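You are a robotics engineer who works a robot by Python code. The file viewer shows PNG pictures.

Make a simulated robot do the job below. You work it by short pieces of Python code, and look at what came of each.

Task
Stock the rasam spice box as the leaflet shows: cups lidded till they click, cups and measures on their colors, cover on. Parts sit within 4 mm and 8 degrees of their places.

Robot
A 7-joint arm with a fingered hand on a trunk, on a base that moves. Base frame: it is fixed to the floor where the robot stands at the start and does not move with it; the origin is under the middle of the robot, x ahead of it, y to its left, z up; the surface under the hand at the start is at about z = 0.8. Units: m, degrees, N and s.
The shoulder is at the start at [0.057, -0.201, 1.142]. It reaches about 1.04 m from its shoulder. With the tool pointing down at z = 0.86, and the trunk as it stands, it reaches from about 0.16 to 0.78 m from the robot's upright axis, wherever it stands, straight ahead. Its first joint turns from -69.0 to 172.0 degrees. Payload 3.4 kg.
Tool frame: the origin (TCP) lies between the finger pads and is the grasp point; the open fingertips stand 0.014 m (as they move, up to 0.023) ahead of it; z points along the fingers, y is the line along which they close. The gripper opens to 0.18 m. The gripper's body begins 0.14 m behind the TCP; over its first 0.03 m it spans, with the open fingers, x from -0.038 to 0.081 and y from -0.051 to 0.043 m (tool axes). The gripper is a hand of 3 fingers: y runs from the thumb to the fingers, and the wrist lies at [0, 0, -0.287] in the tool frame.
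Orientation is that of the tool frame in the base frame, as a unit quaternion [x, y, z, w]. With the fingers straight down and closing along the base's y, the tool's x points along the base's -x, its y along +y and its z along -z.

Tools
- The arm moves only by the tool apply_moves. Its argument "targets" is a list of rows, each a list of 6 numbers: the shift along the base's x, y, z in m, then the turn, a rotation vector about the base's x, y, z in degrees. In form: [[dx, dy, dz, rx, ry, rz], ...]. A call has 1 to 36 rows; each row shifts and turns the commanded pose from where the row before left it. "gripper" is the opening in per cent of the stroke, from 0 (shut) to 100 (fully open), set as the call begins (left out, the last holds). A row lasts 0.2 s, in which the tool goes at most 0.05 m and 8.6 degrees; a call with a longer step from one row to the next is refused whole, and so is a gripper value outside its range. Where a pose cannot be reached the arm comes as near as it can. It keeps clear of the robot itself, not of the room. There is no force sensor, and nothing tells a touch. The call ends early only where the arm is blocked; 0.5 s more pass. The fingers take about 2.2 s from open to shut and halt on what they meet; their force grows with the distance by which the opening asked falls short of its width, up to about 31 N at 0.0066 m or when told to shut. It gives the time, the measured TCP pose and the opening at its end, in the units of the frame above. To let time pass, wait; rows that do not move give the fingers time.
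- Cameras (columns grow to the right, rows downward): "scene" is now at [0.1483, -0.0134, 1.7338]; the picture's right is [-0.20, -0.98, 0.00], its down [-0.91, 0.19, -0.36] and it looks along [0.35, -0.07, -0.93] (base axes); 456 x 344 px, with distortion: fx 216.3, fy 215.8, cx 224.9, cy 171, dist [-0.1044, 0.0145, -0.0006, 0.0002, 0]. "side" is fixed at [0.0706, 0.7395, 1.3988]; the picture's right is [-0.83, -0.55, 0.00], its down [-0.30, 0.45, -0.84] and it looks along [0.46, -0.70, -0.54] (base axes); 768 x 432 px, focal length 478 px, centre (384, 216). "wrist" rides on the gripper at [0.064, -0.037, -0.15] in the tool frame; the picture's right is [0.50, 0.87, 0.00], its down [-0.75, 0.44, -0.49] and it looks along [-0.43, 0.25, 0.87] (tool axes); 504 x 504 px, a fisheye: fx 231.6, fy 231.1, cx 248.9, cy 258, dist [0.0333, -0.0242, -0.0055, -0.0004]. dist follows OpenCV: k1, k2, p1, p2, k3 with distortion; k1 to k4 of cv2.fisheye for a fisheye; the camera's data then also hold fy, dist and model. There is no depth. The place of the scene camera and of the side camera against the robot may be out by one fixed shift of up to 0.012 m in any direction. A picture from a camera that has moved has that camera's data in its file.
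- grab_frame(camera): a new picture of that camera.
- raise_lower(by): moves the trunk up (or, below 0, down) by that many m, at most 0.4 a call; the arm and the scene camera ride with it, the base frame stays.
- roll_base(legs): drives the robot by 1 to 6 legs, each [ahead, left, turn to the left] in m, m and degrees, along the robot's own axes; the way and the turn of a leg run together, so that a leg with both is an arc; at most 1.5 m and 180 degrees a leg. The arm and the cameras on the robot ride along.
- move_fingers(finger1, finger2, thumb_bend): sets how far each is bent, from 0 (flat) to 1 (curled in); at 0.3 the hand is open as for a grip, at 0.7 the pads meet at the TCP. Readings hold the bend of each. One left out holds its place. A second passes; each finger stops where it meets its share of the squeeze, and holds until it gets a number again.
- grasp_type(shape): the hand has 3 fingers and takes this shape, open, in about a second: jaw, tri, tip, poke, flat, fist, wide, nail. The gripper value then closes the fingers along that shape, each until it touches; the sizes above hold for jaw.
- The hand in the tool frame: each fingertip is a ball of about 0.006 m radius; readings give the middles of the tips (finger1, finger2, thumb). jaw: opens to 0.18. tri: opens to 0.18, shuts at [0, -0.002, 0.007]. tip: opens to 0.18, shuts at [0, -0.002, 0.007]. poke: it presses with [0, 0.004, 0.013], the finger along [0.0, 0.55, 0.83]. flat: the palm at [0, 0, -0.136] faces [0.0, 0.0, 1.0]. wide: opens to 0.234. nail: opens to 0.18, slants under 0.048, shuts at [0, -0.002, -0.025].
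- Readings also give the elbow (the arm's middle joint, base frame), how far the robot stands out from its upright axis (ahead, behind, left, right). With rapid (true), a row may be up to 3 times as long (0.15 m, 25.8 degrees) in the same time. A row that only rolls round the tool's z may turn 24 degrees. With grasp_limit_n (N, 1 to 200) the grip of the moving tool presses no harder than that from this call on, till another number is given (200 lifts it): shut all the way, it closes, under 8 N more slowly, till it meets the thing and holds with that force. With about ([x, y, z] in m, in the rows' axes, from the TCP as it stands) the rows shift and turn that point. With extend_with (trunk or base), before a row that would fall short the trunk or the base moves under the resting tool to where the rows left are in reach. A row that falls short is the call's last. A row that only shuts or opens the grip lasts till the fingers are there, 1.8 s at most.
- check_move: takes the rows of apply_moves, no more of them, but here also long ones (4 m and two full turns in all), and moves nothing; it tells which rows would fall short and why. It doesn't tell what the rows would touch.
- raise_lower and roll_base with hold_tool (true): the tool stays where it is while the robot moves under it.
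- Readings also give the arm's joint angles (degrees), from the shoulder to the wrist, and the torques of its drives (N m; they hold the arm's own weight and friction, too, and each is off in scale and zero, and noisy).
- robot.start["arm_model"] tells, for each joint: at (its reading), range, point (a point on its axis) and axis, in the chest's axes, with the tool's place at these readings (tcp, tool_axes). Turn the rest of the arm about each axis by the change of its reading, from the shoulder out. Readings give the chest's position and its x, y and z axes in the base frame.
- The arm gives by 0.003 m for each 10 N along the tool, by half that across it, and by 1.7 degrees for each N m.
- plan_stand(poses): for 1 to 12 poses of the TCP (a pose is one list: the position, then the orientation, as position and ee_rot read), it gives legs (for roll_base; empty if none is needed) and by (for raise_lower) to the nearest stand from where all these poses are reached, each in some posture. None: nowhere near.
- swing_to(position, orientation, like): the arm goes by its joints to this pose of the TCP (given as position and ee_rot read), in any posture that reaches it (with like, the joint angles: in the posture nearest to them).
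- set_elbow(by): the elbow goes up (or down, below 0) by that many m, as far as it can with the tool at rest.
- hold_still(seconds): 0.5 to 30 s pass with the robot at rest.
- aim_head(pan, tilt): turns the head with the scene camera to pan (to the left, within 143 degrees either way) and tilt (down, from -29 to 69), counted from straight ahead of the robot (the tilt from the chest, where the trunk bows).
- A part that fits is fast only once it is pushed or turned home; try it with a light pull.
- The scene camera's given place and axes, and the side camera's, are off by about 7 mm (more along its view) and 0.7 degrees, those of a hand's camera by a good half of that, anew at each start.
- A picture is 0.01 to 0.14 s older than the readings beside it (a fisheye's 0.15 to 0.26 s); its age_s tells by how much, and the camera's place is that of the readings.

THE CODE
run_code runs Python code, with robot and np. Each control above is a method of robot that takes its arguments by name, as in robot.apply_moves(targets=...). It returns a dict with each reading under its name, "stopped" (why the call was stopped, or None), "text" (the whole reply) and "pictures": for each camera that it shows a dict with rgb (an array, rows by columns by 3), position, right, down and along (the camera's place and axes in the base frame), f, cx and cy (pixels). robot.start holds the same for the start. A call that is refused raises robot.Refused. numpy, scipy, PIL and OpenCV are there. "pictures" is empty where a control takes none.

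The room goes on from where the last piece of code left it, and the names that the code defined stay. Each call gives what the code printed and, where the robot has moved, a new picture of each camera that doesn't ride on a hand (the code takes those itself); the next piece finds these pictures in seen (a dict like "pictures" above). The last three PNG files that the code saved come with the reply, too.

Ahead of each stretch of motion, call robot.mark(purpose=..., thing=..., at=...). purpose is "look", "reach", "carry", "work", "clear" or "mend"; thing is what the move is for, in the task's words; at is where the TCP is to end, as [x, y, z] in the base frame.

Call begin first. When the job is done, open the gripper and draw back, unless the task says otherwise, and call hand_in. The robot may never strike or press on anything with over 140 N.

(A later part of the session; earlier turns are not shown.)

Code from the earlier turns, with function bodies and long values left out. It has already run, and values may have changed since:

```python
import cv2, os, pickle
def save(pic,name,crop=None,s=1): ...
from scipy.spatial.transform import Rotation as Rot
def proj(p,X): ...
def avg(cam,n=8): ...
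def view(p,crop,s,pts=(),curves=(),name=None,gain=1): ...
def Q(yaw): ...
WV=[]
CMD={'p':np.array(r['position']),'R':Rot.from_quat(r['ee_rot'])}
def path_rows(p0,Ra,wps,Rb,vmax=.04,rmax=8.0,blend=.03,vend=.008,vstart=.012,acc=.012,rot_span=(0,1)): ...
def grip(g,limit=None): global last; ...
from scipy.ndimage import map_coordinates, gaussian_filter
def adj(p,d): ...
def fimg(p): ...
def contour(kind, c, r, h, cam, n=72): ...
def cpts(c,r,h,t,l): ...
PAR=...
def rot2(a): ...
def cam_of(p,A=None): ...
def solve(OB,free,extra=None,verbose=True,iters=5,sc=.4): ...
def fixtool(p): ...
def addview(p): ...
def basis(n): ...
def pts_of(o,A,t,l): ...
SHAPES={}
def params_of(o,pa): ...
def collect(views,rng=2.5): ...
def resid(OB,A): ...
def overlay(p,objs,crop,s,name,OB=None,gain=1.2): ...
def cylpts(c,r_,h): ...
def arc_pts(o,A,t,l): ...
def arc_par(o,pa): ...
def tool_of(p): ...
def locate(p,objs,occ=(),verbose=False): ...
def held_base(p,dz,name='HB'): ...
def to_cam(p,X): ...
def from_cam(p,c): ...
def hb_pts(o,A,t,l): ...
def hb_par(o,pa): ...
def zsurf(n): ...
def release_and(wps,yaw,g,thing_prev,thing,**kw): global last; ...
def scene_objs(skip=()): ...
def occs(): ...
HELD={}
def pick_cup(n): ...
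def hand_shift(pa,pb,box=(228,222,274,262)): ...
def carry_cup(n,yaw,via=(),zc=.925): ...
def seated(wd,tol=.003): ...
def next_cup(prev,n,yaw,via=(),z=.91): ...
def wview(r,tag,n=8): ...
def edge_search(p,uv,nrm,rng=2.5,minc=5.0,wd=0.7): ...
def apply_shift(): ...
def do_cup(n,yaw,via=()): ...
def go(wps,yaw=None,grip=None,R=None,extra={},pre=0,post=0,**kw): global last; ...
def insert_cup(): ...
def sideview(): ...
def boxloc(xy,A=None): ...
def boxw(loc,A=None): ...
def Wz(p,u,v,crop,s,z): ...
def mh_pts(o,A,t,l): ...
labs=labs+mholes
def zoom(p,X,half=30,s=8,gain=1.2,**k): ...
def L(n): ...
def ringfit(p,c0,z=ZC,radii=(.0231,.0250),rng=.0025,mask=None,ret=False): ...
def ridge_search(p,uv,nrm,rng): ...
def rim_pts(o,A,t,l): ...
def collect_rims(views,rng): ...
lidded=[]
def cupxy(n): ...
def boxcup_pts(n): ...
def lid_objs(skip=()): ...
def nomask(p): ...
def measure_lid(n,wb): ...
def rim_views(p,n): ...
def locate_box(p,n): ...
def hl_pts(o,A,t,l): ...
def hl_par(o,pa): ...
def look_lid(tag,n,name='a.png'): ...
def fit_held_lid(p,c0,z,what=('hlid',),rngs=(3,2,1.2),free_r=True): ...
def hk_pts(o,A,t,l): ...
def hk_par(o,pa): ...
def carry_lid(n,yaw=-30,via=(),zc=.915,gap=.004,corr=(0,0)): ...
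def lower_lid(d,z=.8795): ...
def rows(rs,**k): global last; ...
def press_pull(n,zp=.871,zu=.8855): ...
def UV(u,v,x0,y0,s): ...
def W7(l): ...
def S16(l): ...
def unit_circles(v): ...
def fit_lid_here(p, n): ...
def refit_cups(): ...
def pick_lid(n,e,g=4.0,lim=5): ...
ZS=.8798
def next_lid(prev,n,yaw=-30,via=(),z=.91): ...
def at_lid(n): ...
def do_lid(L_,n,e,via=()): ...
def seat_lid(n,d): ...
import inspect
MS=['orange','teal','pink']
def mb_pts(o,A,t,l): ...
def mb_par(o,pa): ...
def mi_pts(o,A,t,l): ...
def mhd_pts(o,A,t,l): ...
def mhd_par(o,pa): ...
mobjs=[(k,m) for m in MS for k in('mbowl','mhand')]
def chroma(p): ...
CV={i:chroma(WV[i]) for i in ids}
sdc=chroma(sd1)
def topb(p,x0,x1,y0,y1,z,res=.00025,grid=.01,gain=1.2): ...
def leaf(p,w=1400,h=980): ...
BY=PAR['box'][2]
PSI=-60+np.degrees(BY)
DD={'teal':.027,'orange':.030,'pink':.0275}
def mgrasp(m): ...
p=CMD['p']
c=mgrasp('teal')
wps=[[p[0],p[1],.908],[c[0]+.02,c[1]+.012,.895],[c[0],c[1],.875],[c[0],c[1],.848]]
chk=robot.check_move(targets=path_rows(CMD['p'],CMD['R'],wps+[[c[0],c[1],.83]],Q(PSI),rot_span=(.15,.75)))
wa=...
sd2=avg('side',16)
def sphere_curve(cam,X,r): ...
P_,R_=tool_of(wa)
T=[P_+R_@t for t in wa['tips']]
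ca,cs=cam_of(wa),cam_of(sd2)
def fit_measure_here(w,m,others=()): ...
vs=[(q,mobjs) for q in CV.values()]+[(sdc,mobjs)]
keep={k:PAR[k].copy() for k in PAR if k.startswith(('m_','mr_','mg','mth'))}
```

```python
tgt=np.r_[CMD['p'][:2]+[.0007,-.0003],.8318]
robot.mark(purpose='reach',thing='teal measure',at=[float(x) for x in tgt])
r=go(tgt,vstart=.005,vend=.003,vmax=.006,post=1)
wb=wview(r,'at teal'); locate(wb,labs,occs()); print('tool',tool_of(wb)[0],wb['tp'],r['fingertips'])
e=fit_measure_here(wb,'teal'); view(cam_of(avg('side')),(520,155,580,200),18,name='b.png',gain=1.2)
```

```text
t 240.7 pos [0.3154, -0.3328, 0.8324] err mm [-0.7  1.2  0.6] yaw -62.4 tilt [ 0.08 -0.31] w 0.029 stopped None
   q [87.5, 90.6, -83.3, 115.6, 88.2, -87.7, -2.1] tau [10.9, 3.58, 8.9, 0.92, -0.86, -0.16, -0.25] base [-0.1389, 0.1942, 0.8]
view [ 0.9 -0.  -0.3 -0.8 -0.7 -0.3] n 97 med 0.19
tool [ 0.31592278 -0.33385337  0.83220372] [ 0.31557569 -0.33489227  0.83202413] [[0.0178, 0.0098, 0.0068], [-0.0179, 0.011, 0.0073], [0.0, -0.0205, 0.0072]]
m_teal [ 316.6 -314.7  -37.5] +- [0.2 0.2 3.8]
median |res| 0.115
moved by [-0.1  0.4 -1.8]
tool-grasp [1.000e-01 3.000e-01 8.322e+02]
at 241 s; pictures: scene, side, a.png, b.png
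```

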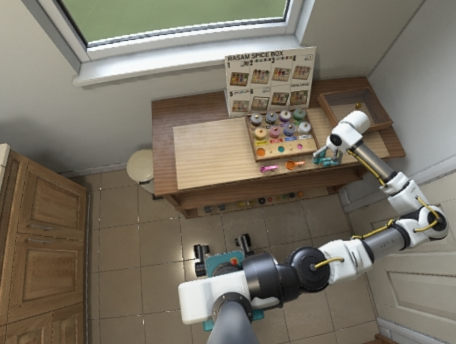

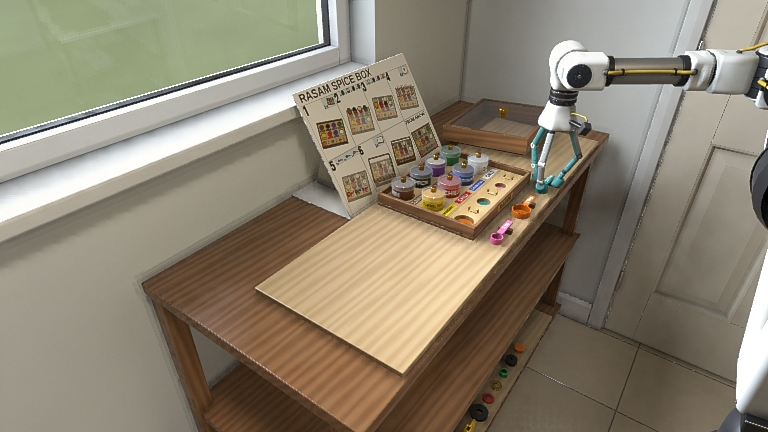

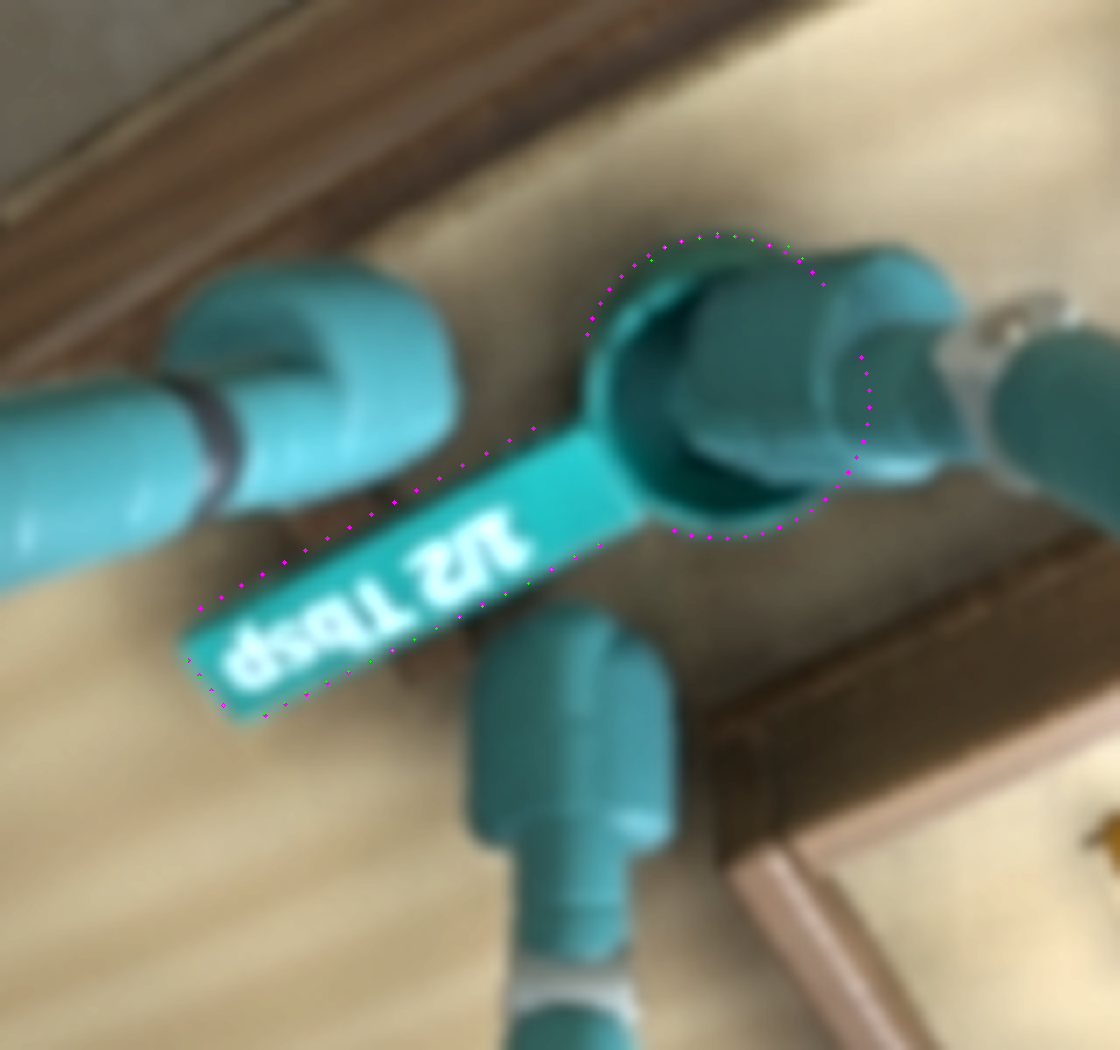

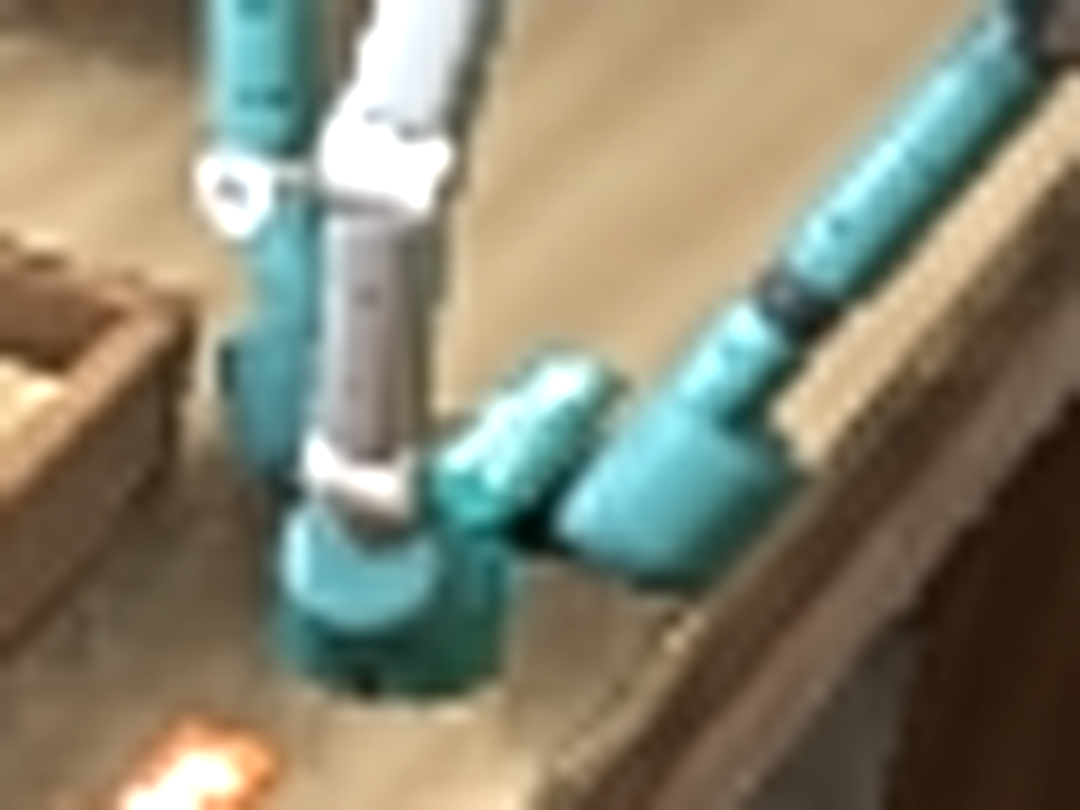

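```python
r=grip(3,5)
wg=wview(r,'grip teal'); locate(wg,labs,occs()); P_,R_=tool_of(wg); print('tool',P_,[np.round(boxloc((P_+R_@t)[:2])*1000,1) for t in wg['tips']],np.hypot(*wg['tips'][:,:2].T))
e=fit_measure_here(wg,'teal'); view(cam_of(avg('side')),(520,155,580,200),18,name='b.png',gain=1.2)
```

```text
t 241.8 pos [0.3154, -0.3327, 0.8324] err mm [-0.7  1.3  0.6] yaw -62.3 tilt [ 0.08 -0.31] w 0.0152 stopped None
   q [87.5, 90.6, -83.3, 115.6, 88.2, -87.7, -2.1] tau [11.69, 4.25, 8.99, 0.66, -0.83, -0.31, -0.24] base [-0.1389, 0.1942, 0.8]
   tips [[0.0101, 0.0065, 0.007], [-0.0113, 0.0071, 0.0065], [0.0001, -0.0134, 0.0061]]
view [ 0.6 -0.4  0.2 -1.   0.   0.1] n 99 med 0.21
tool [ 0.31555463 -0.33420388  0.8315446 ] [array([-206.6, -137.6]), array([-195.4, -155.9]), array([-218.9, -156.2])] [0.01201083 0.01334541 0.01340037]
m_teal [ 316.9 -315.1  -35.8] +- [0.2 0.2 3.7]
median |res| 0.254
moved by [ 0.3 -0.4  1.8]
tool-grasp [-6.000e-01  3.000e-01  8.315e+02]
at 242 s; pictures: scene, side, a.png, b.png
```

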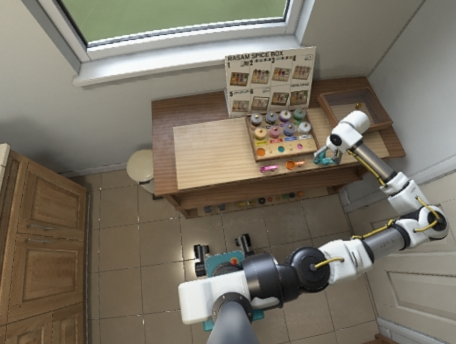

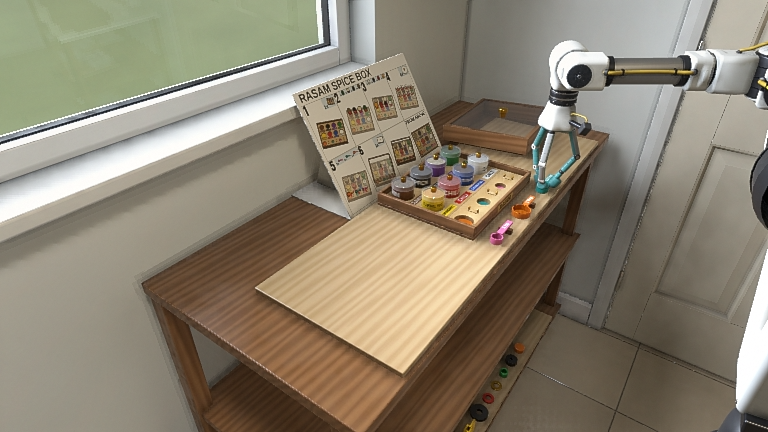

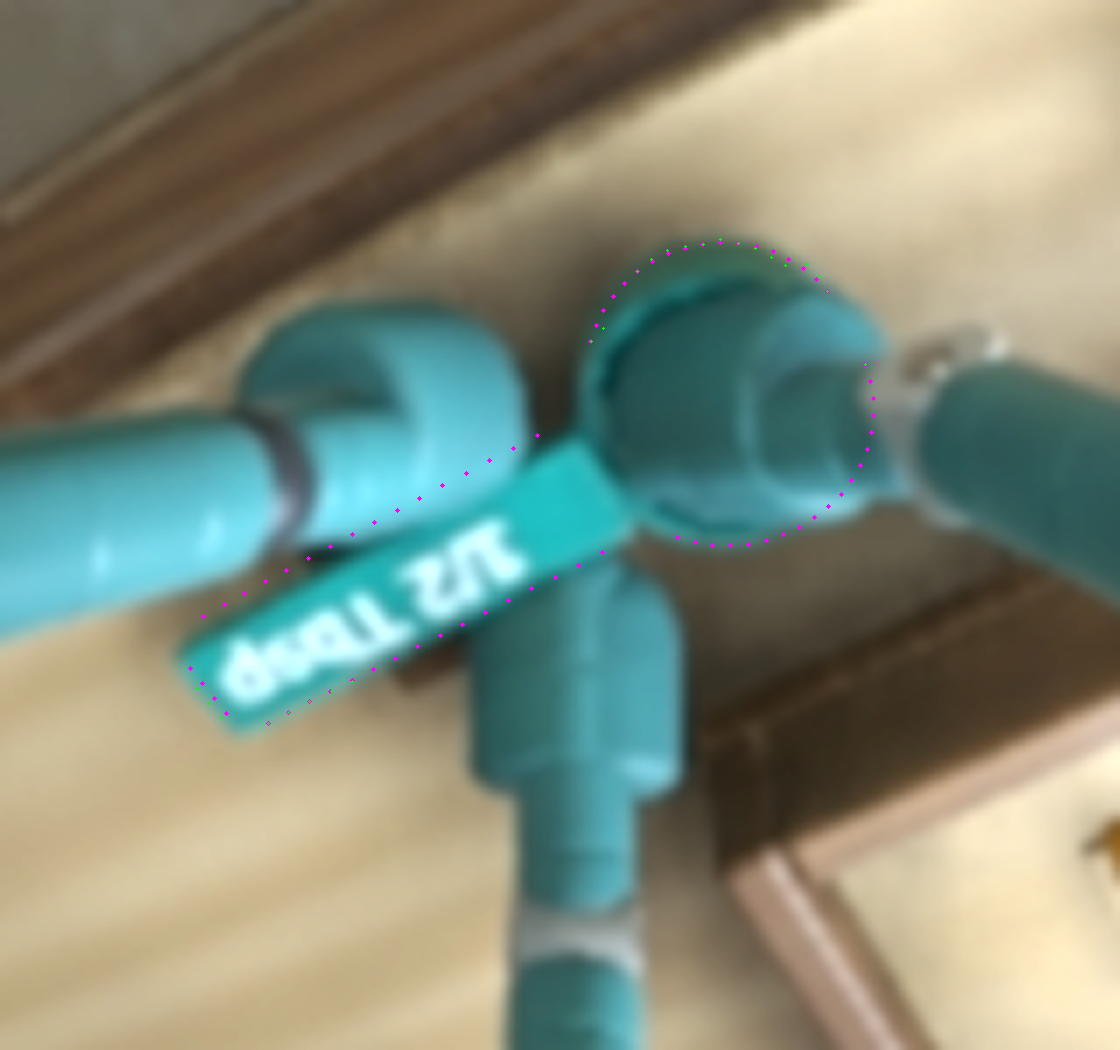

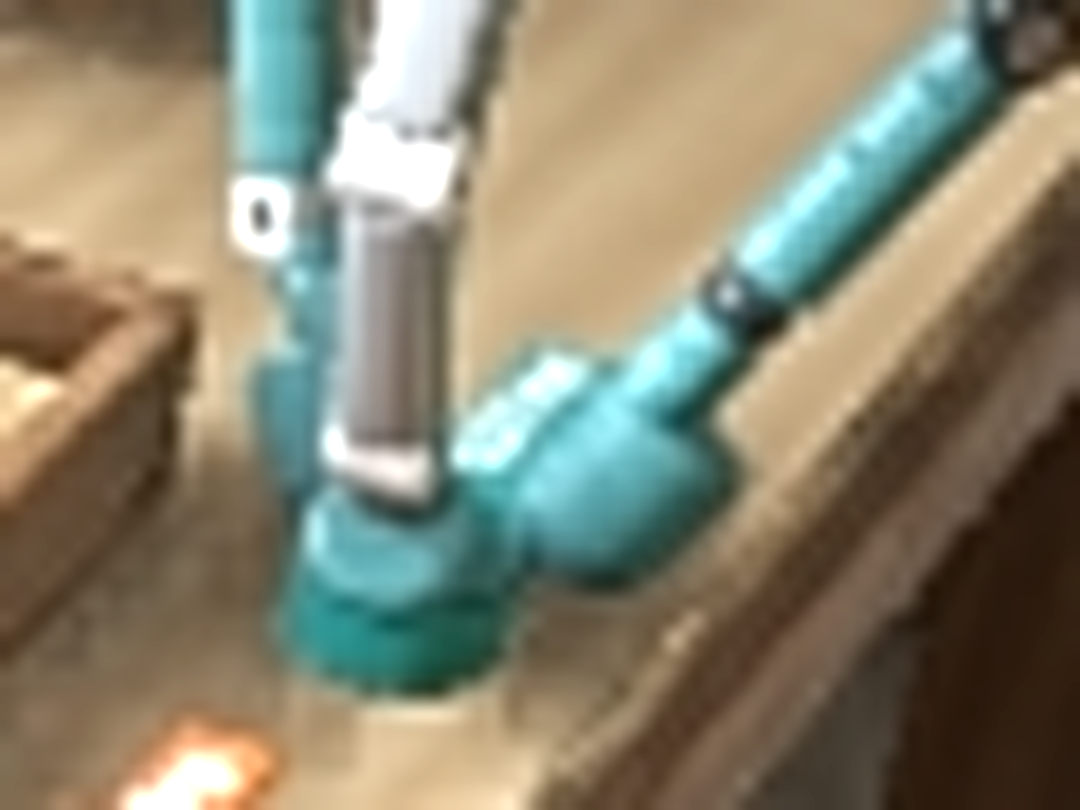

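```python
def tight_mask(p,show_=False):
    m=np.zeros(p['rgb'].shape[:2],np.uint8); R=Rot.from_quat(p['tq']).as_matrix(); th=np.linspace(0,2*np.pi,32); hs=[]
    q=adj(p,PAR['wrist'])
    for t in p['tips']:
        rr=np.hypot(*t[:2]); e=np.r_[t[:2]/rr,0]; kr=np.interp(rr,[.006,.03,.044,.096],[.060,.070,.074,.080]); kz=np.interp(rr,[.006,.03,.044,.096],[-.055,-.062,-.066,-.072])
        K=e*kr+[0,0,kz]; u=(K-t)/np.linalg.norm(K-t); b=np.cross([0,0,1],e); n=np.cross(u,b); n*=np.sign(n@e)
        ring=lambda c,r_: c+r_*(np.cos(th)[:,None]*n+np.sin(th)[:,None]*b)
        S=np.vstack([ring(t+.004*n+.0135*u,.0118),ring(t+.004*n+.001*u,.0118),ring(t+.002*n-.0045*u,.007),ring(t-.0065*u,.002),ring(t,.0065)])
        L=np.vstack([ring(t,.0065),ring(K,.0105)])
        K2=e*.033+[0,0,-.137]
        for X in (S,L):
            uv=proj(q,p['tp']+X@R.T); h=cv2.convexHull(np.round(uv*16).astype(np.int32)); cv2.fillConvexPoly(m,h,1,cv2.LINE_8,4); hs.append(h/16.)
        for f in np.linspace(0,1,25):
            X=p['tp']+R@(K*(1-f)+K2*f); uu=proj(q,X); cv2.circle(m,(int(uu[0]+.5),int(uu[1]+.5)),int(.012/np.linalg.norm(X-p['position'])*245+2),1,-1)
    yy,xx=np.mgrid[:504,:504]; m[np.hypot(xx-251.5,yy-251.5)>243]=1
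    return cv2.dilate(m,np.ones((3,3),np.uint8)),hs
ims=[]
for w in (wb,wg):
    m,hs=tight_mask(w); im=view(cam_of(w),(170,190,330,320),5,gain=1.3)
    for h in hs: cv2.polylines(im,[np.round((h-[170,190]+.5)*5-.5).astype(np.int32)],True,(255,0,255),1)
    ims.append(im)
save(np.hstack(ims),'a.png')
save(np.hstack([topb(w,-.24,-.17,-.21,-.10,.8265,res=.00014,gain=1.4) for w in (wb,wg)]),'b.png')
```

```text
at 242 s; pictures: a.png, b.png
```

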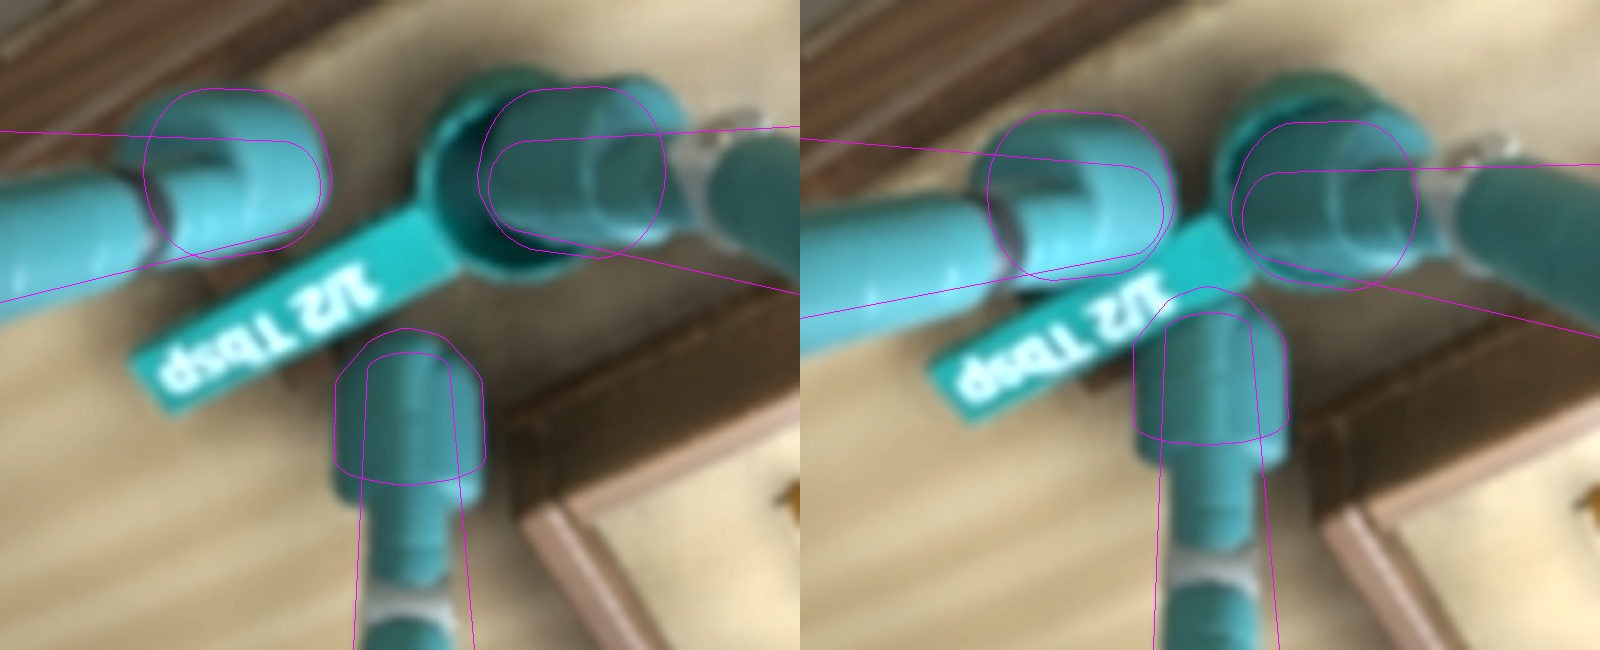

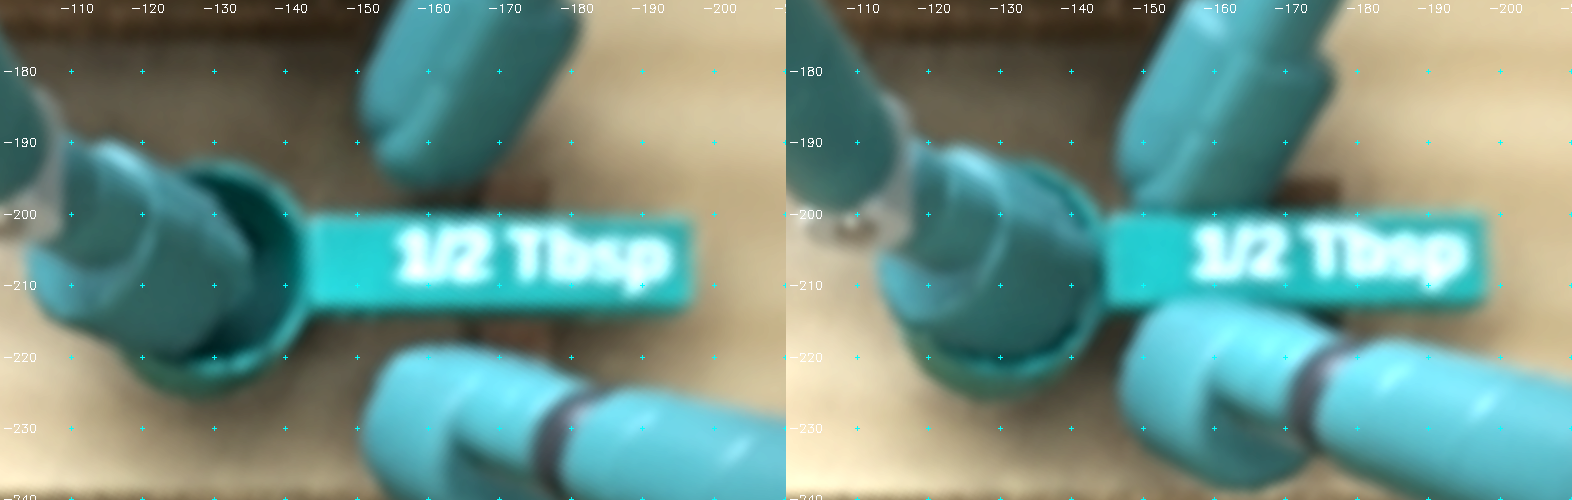

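```python
src=inspect.getsource(tight_mask).replace('.0135*u','.018*u').replace('ring(t+.002*n-.0045*u,.007),ring(t-.0065*u,.002)','ring(t+.002*n-.004*u,.006),ring(t-.006*u,.002)'); exec(src)
def chroma_t(w):
    q=chroma(w); q['mask2']=tight_mask(w)[0]; return q
PAR['mth']=np.array([0.])
PAR['m_teal']=np.array([.3165,-.3144,BY])
cl=[chroma_t(wa),chroma_t(wb)]
vs=[(q,mobjs) for i,q in CV.items() if i<=91]+[(q,mobjs) for q in cl]*3+[(sdc,mobjs)]
for rng in (1.5,1.2,1.0):
    OB=collect(vs,rng); solve(OB,['m_'+m for m in MS]+['mr_'+m for m in MS]+['mg'],verbose=rng==1.0,extra=lambda A:np.array([(A['mg'][3]-.002)/.0001]))
overlay(cl[1],mobjs,(170,110,450,320),5,'a.png',OB,gain=1.3)
print([np.round(boxloc(PAR['m_'+m][:2])*1000,1) for m in MS])
```

```text
m_orange [ 321.2 -184.9  -28.5] +- [0.  0.  1.1]
m_teal [ 316.4 -314.5  -30.8] +- [0.1 0.1 1.5]
m_pink [325.6 -54.9 -28.2] +- [0.  0.1 1.3]
mr_orange [20.3] +- [0.]
mr_teal [14.8] +- [0.1]
mr_pink [12.6] +- [0.]
mg [825.2   7.4  67.7   2.  825.4] +- [0.1 0.  0.1 0.1 0. ]
median |res| 0.209
[array([-2.068e+02, -2.000e-01]), array([-207. , -129.8]), array([-207. ,  129.9])]
at 242 s; pictures: a.png
```

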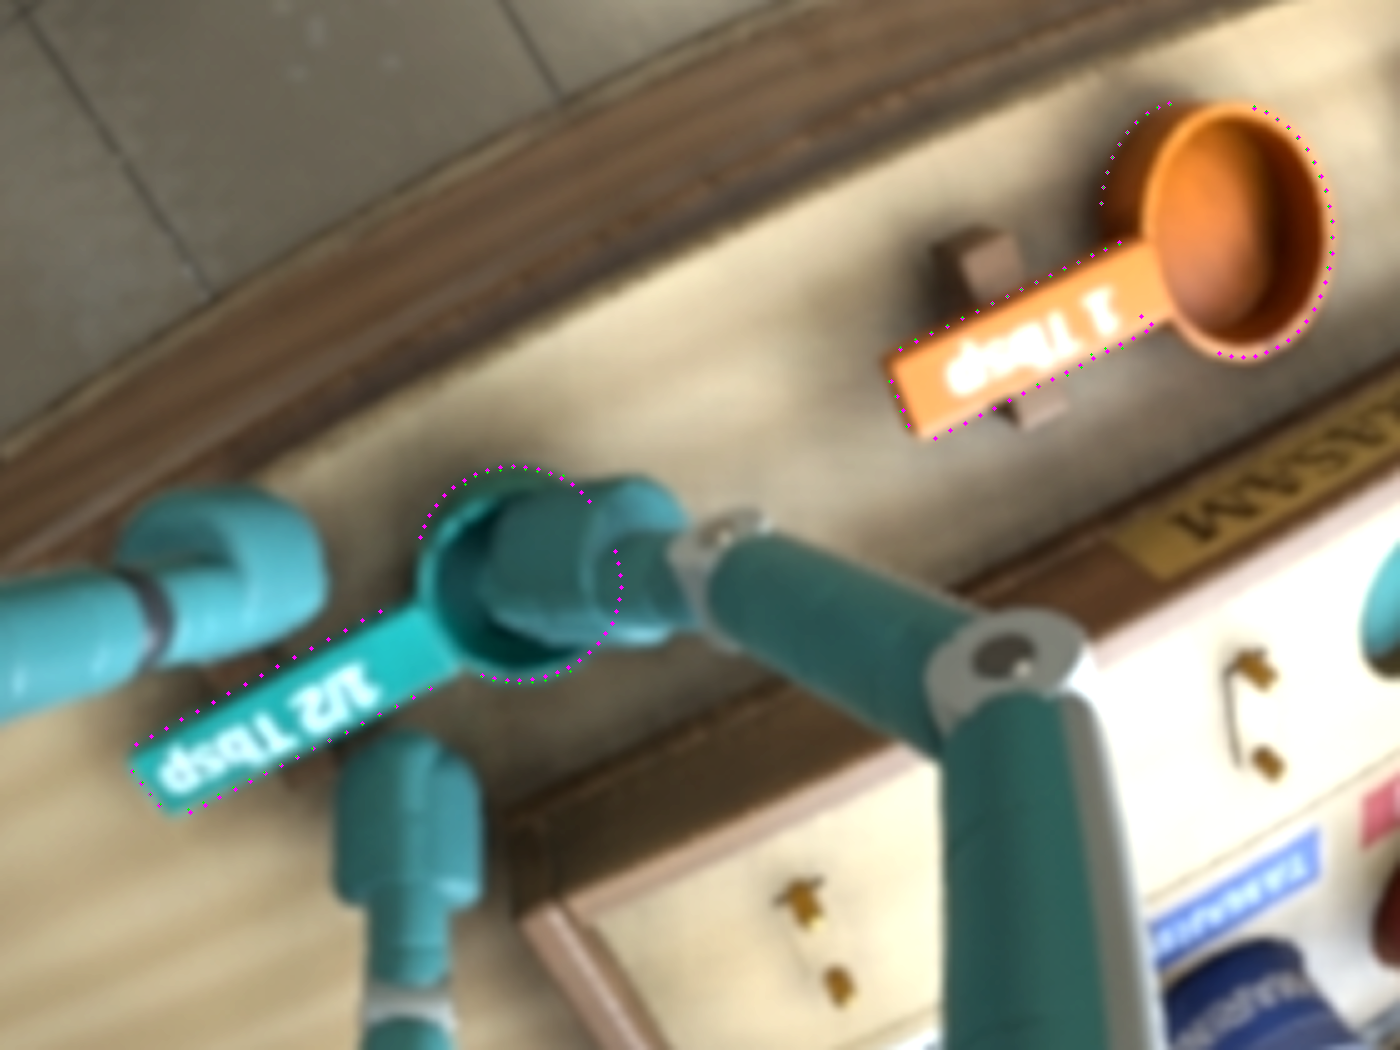

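```python
def hm_R(v): return Rot.from_euler('xyz',v[3:6]).as_matrix()
def hm_world(A,X): v=A['HM']; return v[:3]+X@hm_R(v).T
def hb_pts(o,A,t,l): return hm_world(A,cpts(np.zeros(3),A['mr_'+o[1]][0],A['mg'][0]-A['zb'][0],t,l))
def hb_par(o,pa):
    v=PAR['HM']; t,l=contour('cyl',v[:3],PAR['mr_'+o[1]][0],0,pa['position'],72)
    k=np.abs((t+np.pi/2+np.pi)%(2*np.pi)-np.pi)>np.arcsin(.009/PAR['mr_'+o[1]][0]); return t[k],l[k]
def hh_pts(o,A,t,l):
    hw,L=A['mg'][1:3]; r=A['mr_'+o[1]][0]+.002; s=np.floor(t).astype(int)%3; f=t-np.floor(t)
    x=np.choose(s,[hw+0*f,hw*(1-2*f),-hw+0*f]); y=np.choose(s,[-r-(L-r)*f,-L+0*f,-L+(L-r)*f])
    return hm_world(A,np.c_[x,y,0*x+A['mg'][4]-A['mg'][0]])
SHAPES['hbowl']=(hb_pts,hb_par); SHAPES['hhand']=(hh_pts,lambda o,pa:(np.r_[np.linspace(.05,.95,24),1+np.linspace(.25,.75,6),2+np.linspace(.05,.95,24)],np.zeros(54)))
def fit_held_m(w,m,guess,sig=(.002,.002,.0004,.01,.01,.04),name=None):
    PAR['HM']=np.array(guess,float); g=PAR['HM'].copy(); cw=chroma_t(w); ob=[('hbowl',m),('hhand',m)]
    for rng in (2.5,1.5,1.0):
        OB=collect([(cw,ob)],rng); solve(OB,['HM'],verbose=False,iters=3,extra=lambda A:(A['HM']-g)/np.array(sig))
    res=np.concatenate(resid(OB,PAR)); v=PAR['HM']
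    print('  held: box xy',np.round(boxloc(v[:2])*1000,1),'z %.1f'%(v[2]*1000),'pitch/roll/yaw-box',np.round(np.degrees(v[3:]-[0,0,BY]),1),'n',len(res),'med %.2f'%np.median(np.abs(res)))
    return overlay(cw,ob+[('mhole',m)],(170,180,330,310),5,name,OB,gain=1.3)
def inhand(w): P,R=tool_of(w); v=PAR['HM']; return R.T@(v[:3]-P),R.T@hm_R(v)
def predict(w,ih): P,R=tool_of(w); return np.r_[P+R@ih[0],Rot.from_matrix(R@ih[1]).as_euler('xyz')]
def mlabs(m): return [o for o in labs if o!=('mhole',m) and not(o[0]=='mhole' and o[1] in mdone)]
mdone=[]
def carry_measure(m,wg,zc=.876,zh=.852):
    v=PAR['m_'+m]; i1=fit_held_m(wg,m,[v[0],v[1],PAR['mg'][0],0,0,v[2]]); ih=inhand(wg); HELD['ih']=ih; HELD['wg']=wg; HELD['m']=m
    P,R=tool_of(wg); hv=PAR['HM'].copy(); dyaw=BY-hv[5]; off=rot2(dyaw)@(hv[:2]-P[:2]); c=boxw(PAR['mh_'+m][:2])-off; HELD['dz']=P[2]-(hv[2]-(PAR['mg'][0]-PAR['zb'][0]))
    print('TCP above bowl bottom %.1f'%(HELD['dz']*1000),'dyaw %.1f'%np.degrees(dyaw))
    p=CMD['p']; robot.mark(purpose='carry',thing=m+' measure',at=[float(c[0]),float(c[1]),.842])
    Rb=Rot.from_euler('z',dyaw)*CMD['R']
    r=go([[p[0],p[1],zc+.004],[c[0],c[1],zc+.004],[c[0],c[1],zh]],R=Rb,vstart=.006,vend=.004,acc=.008,blend=.016,rot_span=(.2,.8),post=1)
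    w=wview(r,m+' over hole'); locate(w,mlabs(m),occs()); HELD['w']=w
    pr=predict(w,ih); print('  rigid: box xy',np.round(boxloc(pr[:2])*1000,1),'z %.1f'%(pr[2]*1000),np.round(np.degrees(pr[3:]-[0,0,BY]),1),' hole',np.round(PAR['mh_'+m][:2]*1000,1))
    i2=fit_held_m(w,m,pr); save(np.hstack([i1,i2]),'a.png'); print('true-cmd',np.round((tool_of(w)[0]-CMD['p'])*1000,1),r['fingertips'])
    overlay(w,mlabs(m),(60,60,440,360),3,'b.png'); save(zoom(avg('side'),np.r_[c,.84],22,20),'c.png'); return pr
pr=carry_measure('teal',wg)
```

```text
held: box xy [-206.8 -130.6] z 825.4 pitch/roll/yaw-box [-0.3 -0.   0. ] n 42 med 0.16
TCP above bowl bottom 19.3 dyaw -0.0
t 244.4 pos [0.4009, -0.1815, 0.8522] err mm [-2.   1.2  0.2] yaw -62.3 tilt [-0.26  0.02] w 0.0151 stopped None
   q [90.0, 70.8, -81.7, 115.1, 88.5, -92.8, 17.0] tau [17.07, 2.65, 8.86, 0.51, -0.91, -0.2, -0.21] base [-0.1389, 0.1942, 0.8]
view [-0.4  1.  -0.9  0.6  1.   0.2] n 146 med 0.19
  rigid: box xy [-125.5   23.6] z 847.3 [0.1 0.1 0. ]  hole [-124.9   24. ]
  held: box xy [-128.4   23.1] z 847.4 pitch/roll/yaw-box [-0.2  0.2  2.8] n 46 med 0.21
true-cmd [-0.6 -0.4  1.4] [[0.0086, 0.0058, 0.006], [-0.0118, 0.0071, 0.007], [0.0001, -0.0134, 0.0061]]
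at 244 s; pictures: scene, side, a.png, b.png, c.png
```

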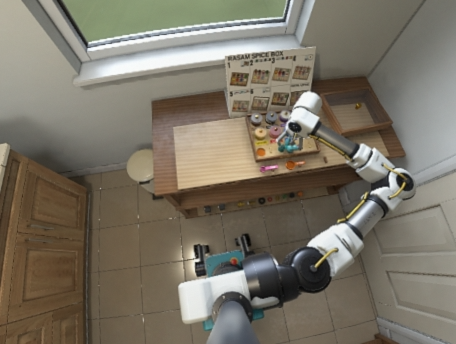

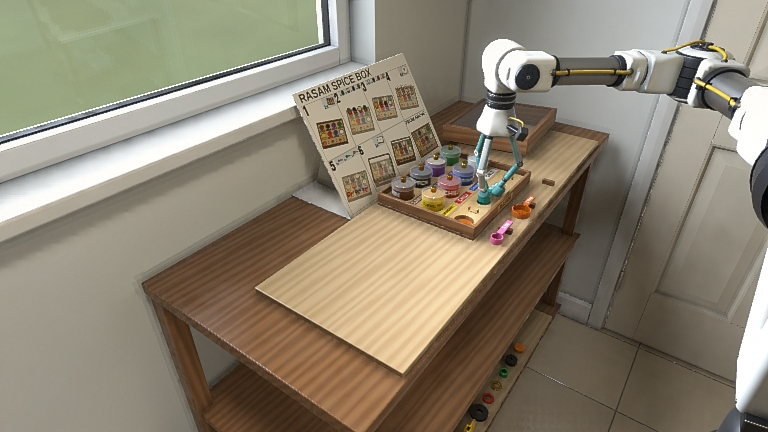

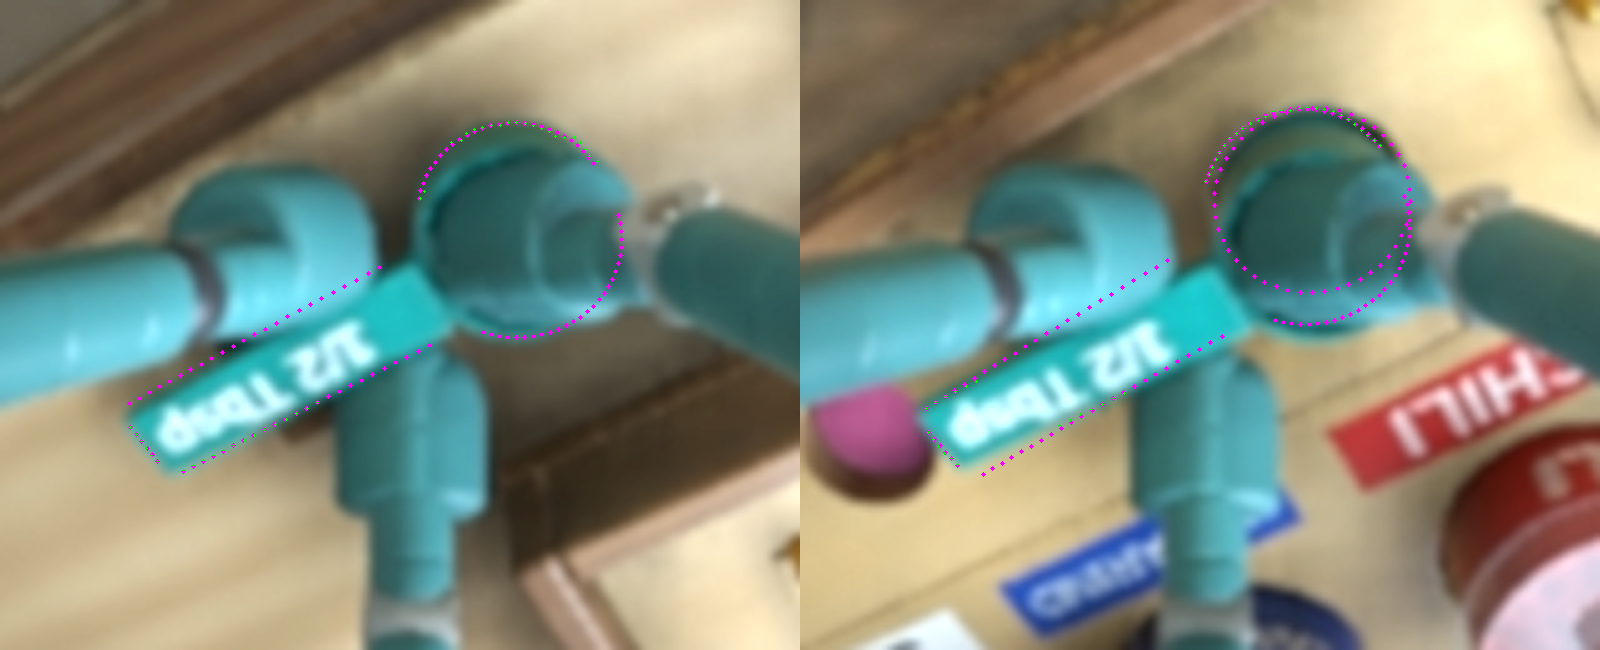

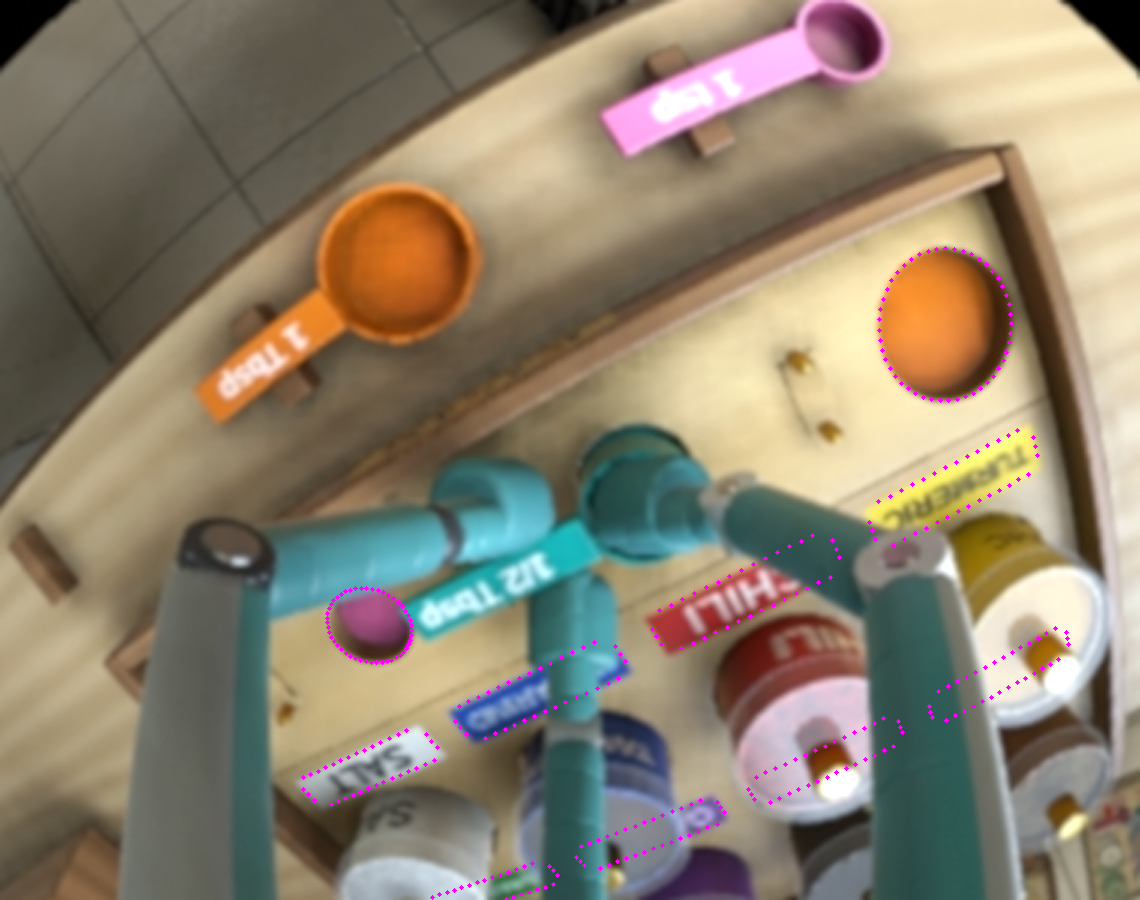

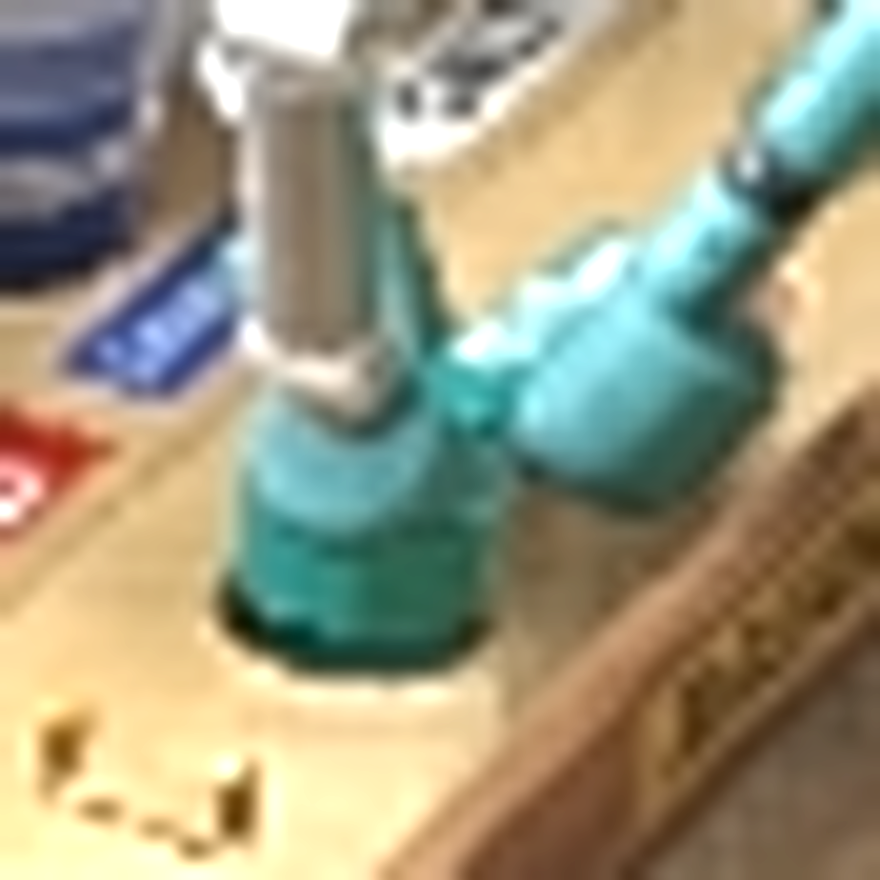

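```python
from scipy.optimize import least_squares
from scipy.ndimage import map_coordinates
def slip(wg,w,m,ih,name='a.png'):
    r_=PAR['mr_'+m][0]
    X=np.array([[x,y,.0012] for x in np.arange(-.0045,.0046,.0005) for y in np.arange(-.0655,-r_-.001,.0005)])
    th=np.linspace(0,2*np.pi,160,endpoint=False); B=np.array([[rr*np.cos(t),rr*np.sin(t),0] for t in th for rr in np.arange(r_-.0035,r_-.0004,.0005)])
    W=np.array([[r_*np.cos(t),r_*np.sin(t),z] for t in np.radians(np.arange(110,190,2.)) for z in np.arange(-.009,0,.001)])
    X=np.vstack([X,B,W]); kind=np.r_[np.zeros(len(X)-len(B)-len(W)),np.ones(len(B)+len(W))]
    def uvs(q,d):
        P,R=tool_of(q); v=predict(q,ih); Rm=hm_R(v); Y=(X+[0,.027,0])@Rot.from_rotvec(d[3:]).as_matrix().T-[0,.027,0]+d[:3]
        return proj(cam_of(q),v[:3]+Y@Rm.T)
    u0=uvs(wg,np.zeros(6)); mk=cv2.erode(tight_mask(wg)[0],np.ones((3,3),np.uint8)); ok=mk[np.round(u0[:,1]).astype(int),np.round(u0[:,0]).astype(int)]==0
    f0=gaussian_filter(fimg(wg),(.6,.6,0)); f1=gaussian_filter(fimg(w),(.6,.6,0))
    smp=lambda f,u:np.stack([map_coordinates(f[...,c],[u[:,1],u[:,0]],order=1) for c in range(3)],-1)
    a=smp(f0,u0[ok]); kk=kind[ok]
    def res(d):
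        b=smp(f1,uvs(w,d*1e-3)[ok]); out=[]
        for k in (0,1):
            s=kk==k; A_=a[s]-a[s].mean(0); B_=b[s]-b[s].mean(0); out.append((A_/A_.std()-B_/B_.std()).ravel()*.5)
        return np.r_[np.concatenate(out),d/[1.5,1.5,.3,12,12,40]]
    s=least_squares(res,np.zeros(6),diff_step=None,x_scale=[1,1,1,20,20,20],loss='soft_l1',f_scale=.3,jac=lambda d:np.stack([(res(d+h)-res(d-h))/(2*h.sum()) for h in np.diag([.1,.1,.1,2,2,2])],-1))
    d=s.x*1e-3; v=predict(w,ih); Rm=hm_R(v); Rd=Rot.from_rotvec(d[3:]).as_matrix()
    o=v[:3]+Rm@(Rd@[0,.027,0]-[0,.027,0]+d[:3]); PAR['HM']=np.r_[o,Rot.from_matrix(Rm@Rd).as_euler('xyz')]
    bot=hm_world(PAR,np.array([[0,0,-.0132]]))[0]; pin=hm_world(PAR,np.array([[0,-.045,-.003]]))[0]
    print('slip mm',np.round(d[:3]*1000,1),'deg',np.round(np.degrees(d[3:]),1),'| bottom-hole',np.round((boxloc(bot[:2])-PAR['mh_'+m][:2])*1000,1),'z %.1f'%(bot[2]*1000),'| handle at pins dx %.1f z %.1f'%((boxloc(pin[:2])[0]-PAR['mh_'+m][0])*1000,pin[2]*1000))
    ims=[view(cam_of(wg),(180,190,310,290),6,gain=1.3),overlay(w,[('hbowl',m),('hhand',m),('mhole',m)],(180,190,310,290),6,None,gain=1.3),view(cam_of(w),(180,190,310,290),6,gain=1.3)]
    df=cv2.resize(np.clip(128+2*(f1-f0*f1[ok.nonzero()[0][:1]*0+245,260].mean()/f0[245,260].mean()),0,255).astype(np.uint8)[190:290,180:310],None,fx=6,fy=6,interpolation=cv2.INTER_CUBIC)
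    save(np.vstack([np.hstack([ims[0],ims[2]]),np.hstack([ims[1],df])]),name); return bot,pin
w=HELD['w']; bot,pin=slip(wg,w,'teal',HELD['ih'])
s_=avg('side',16); save(overlay(s_,[('hbowl','teal'),('hhand','teal'),('mhole','teal')],(465,175,515,215),22,None),'b.png')
```

```text
slip mm [-0.2 -0.4 -0.1] deg [-0.3  0.  -2.3] | bottom-hole [ 0.2 -0.8] z 833.9 | handle at pins dx -1.5 z 844.3
at 244 s; pictures: a.png, b.png
```

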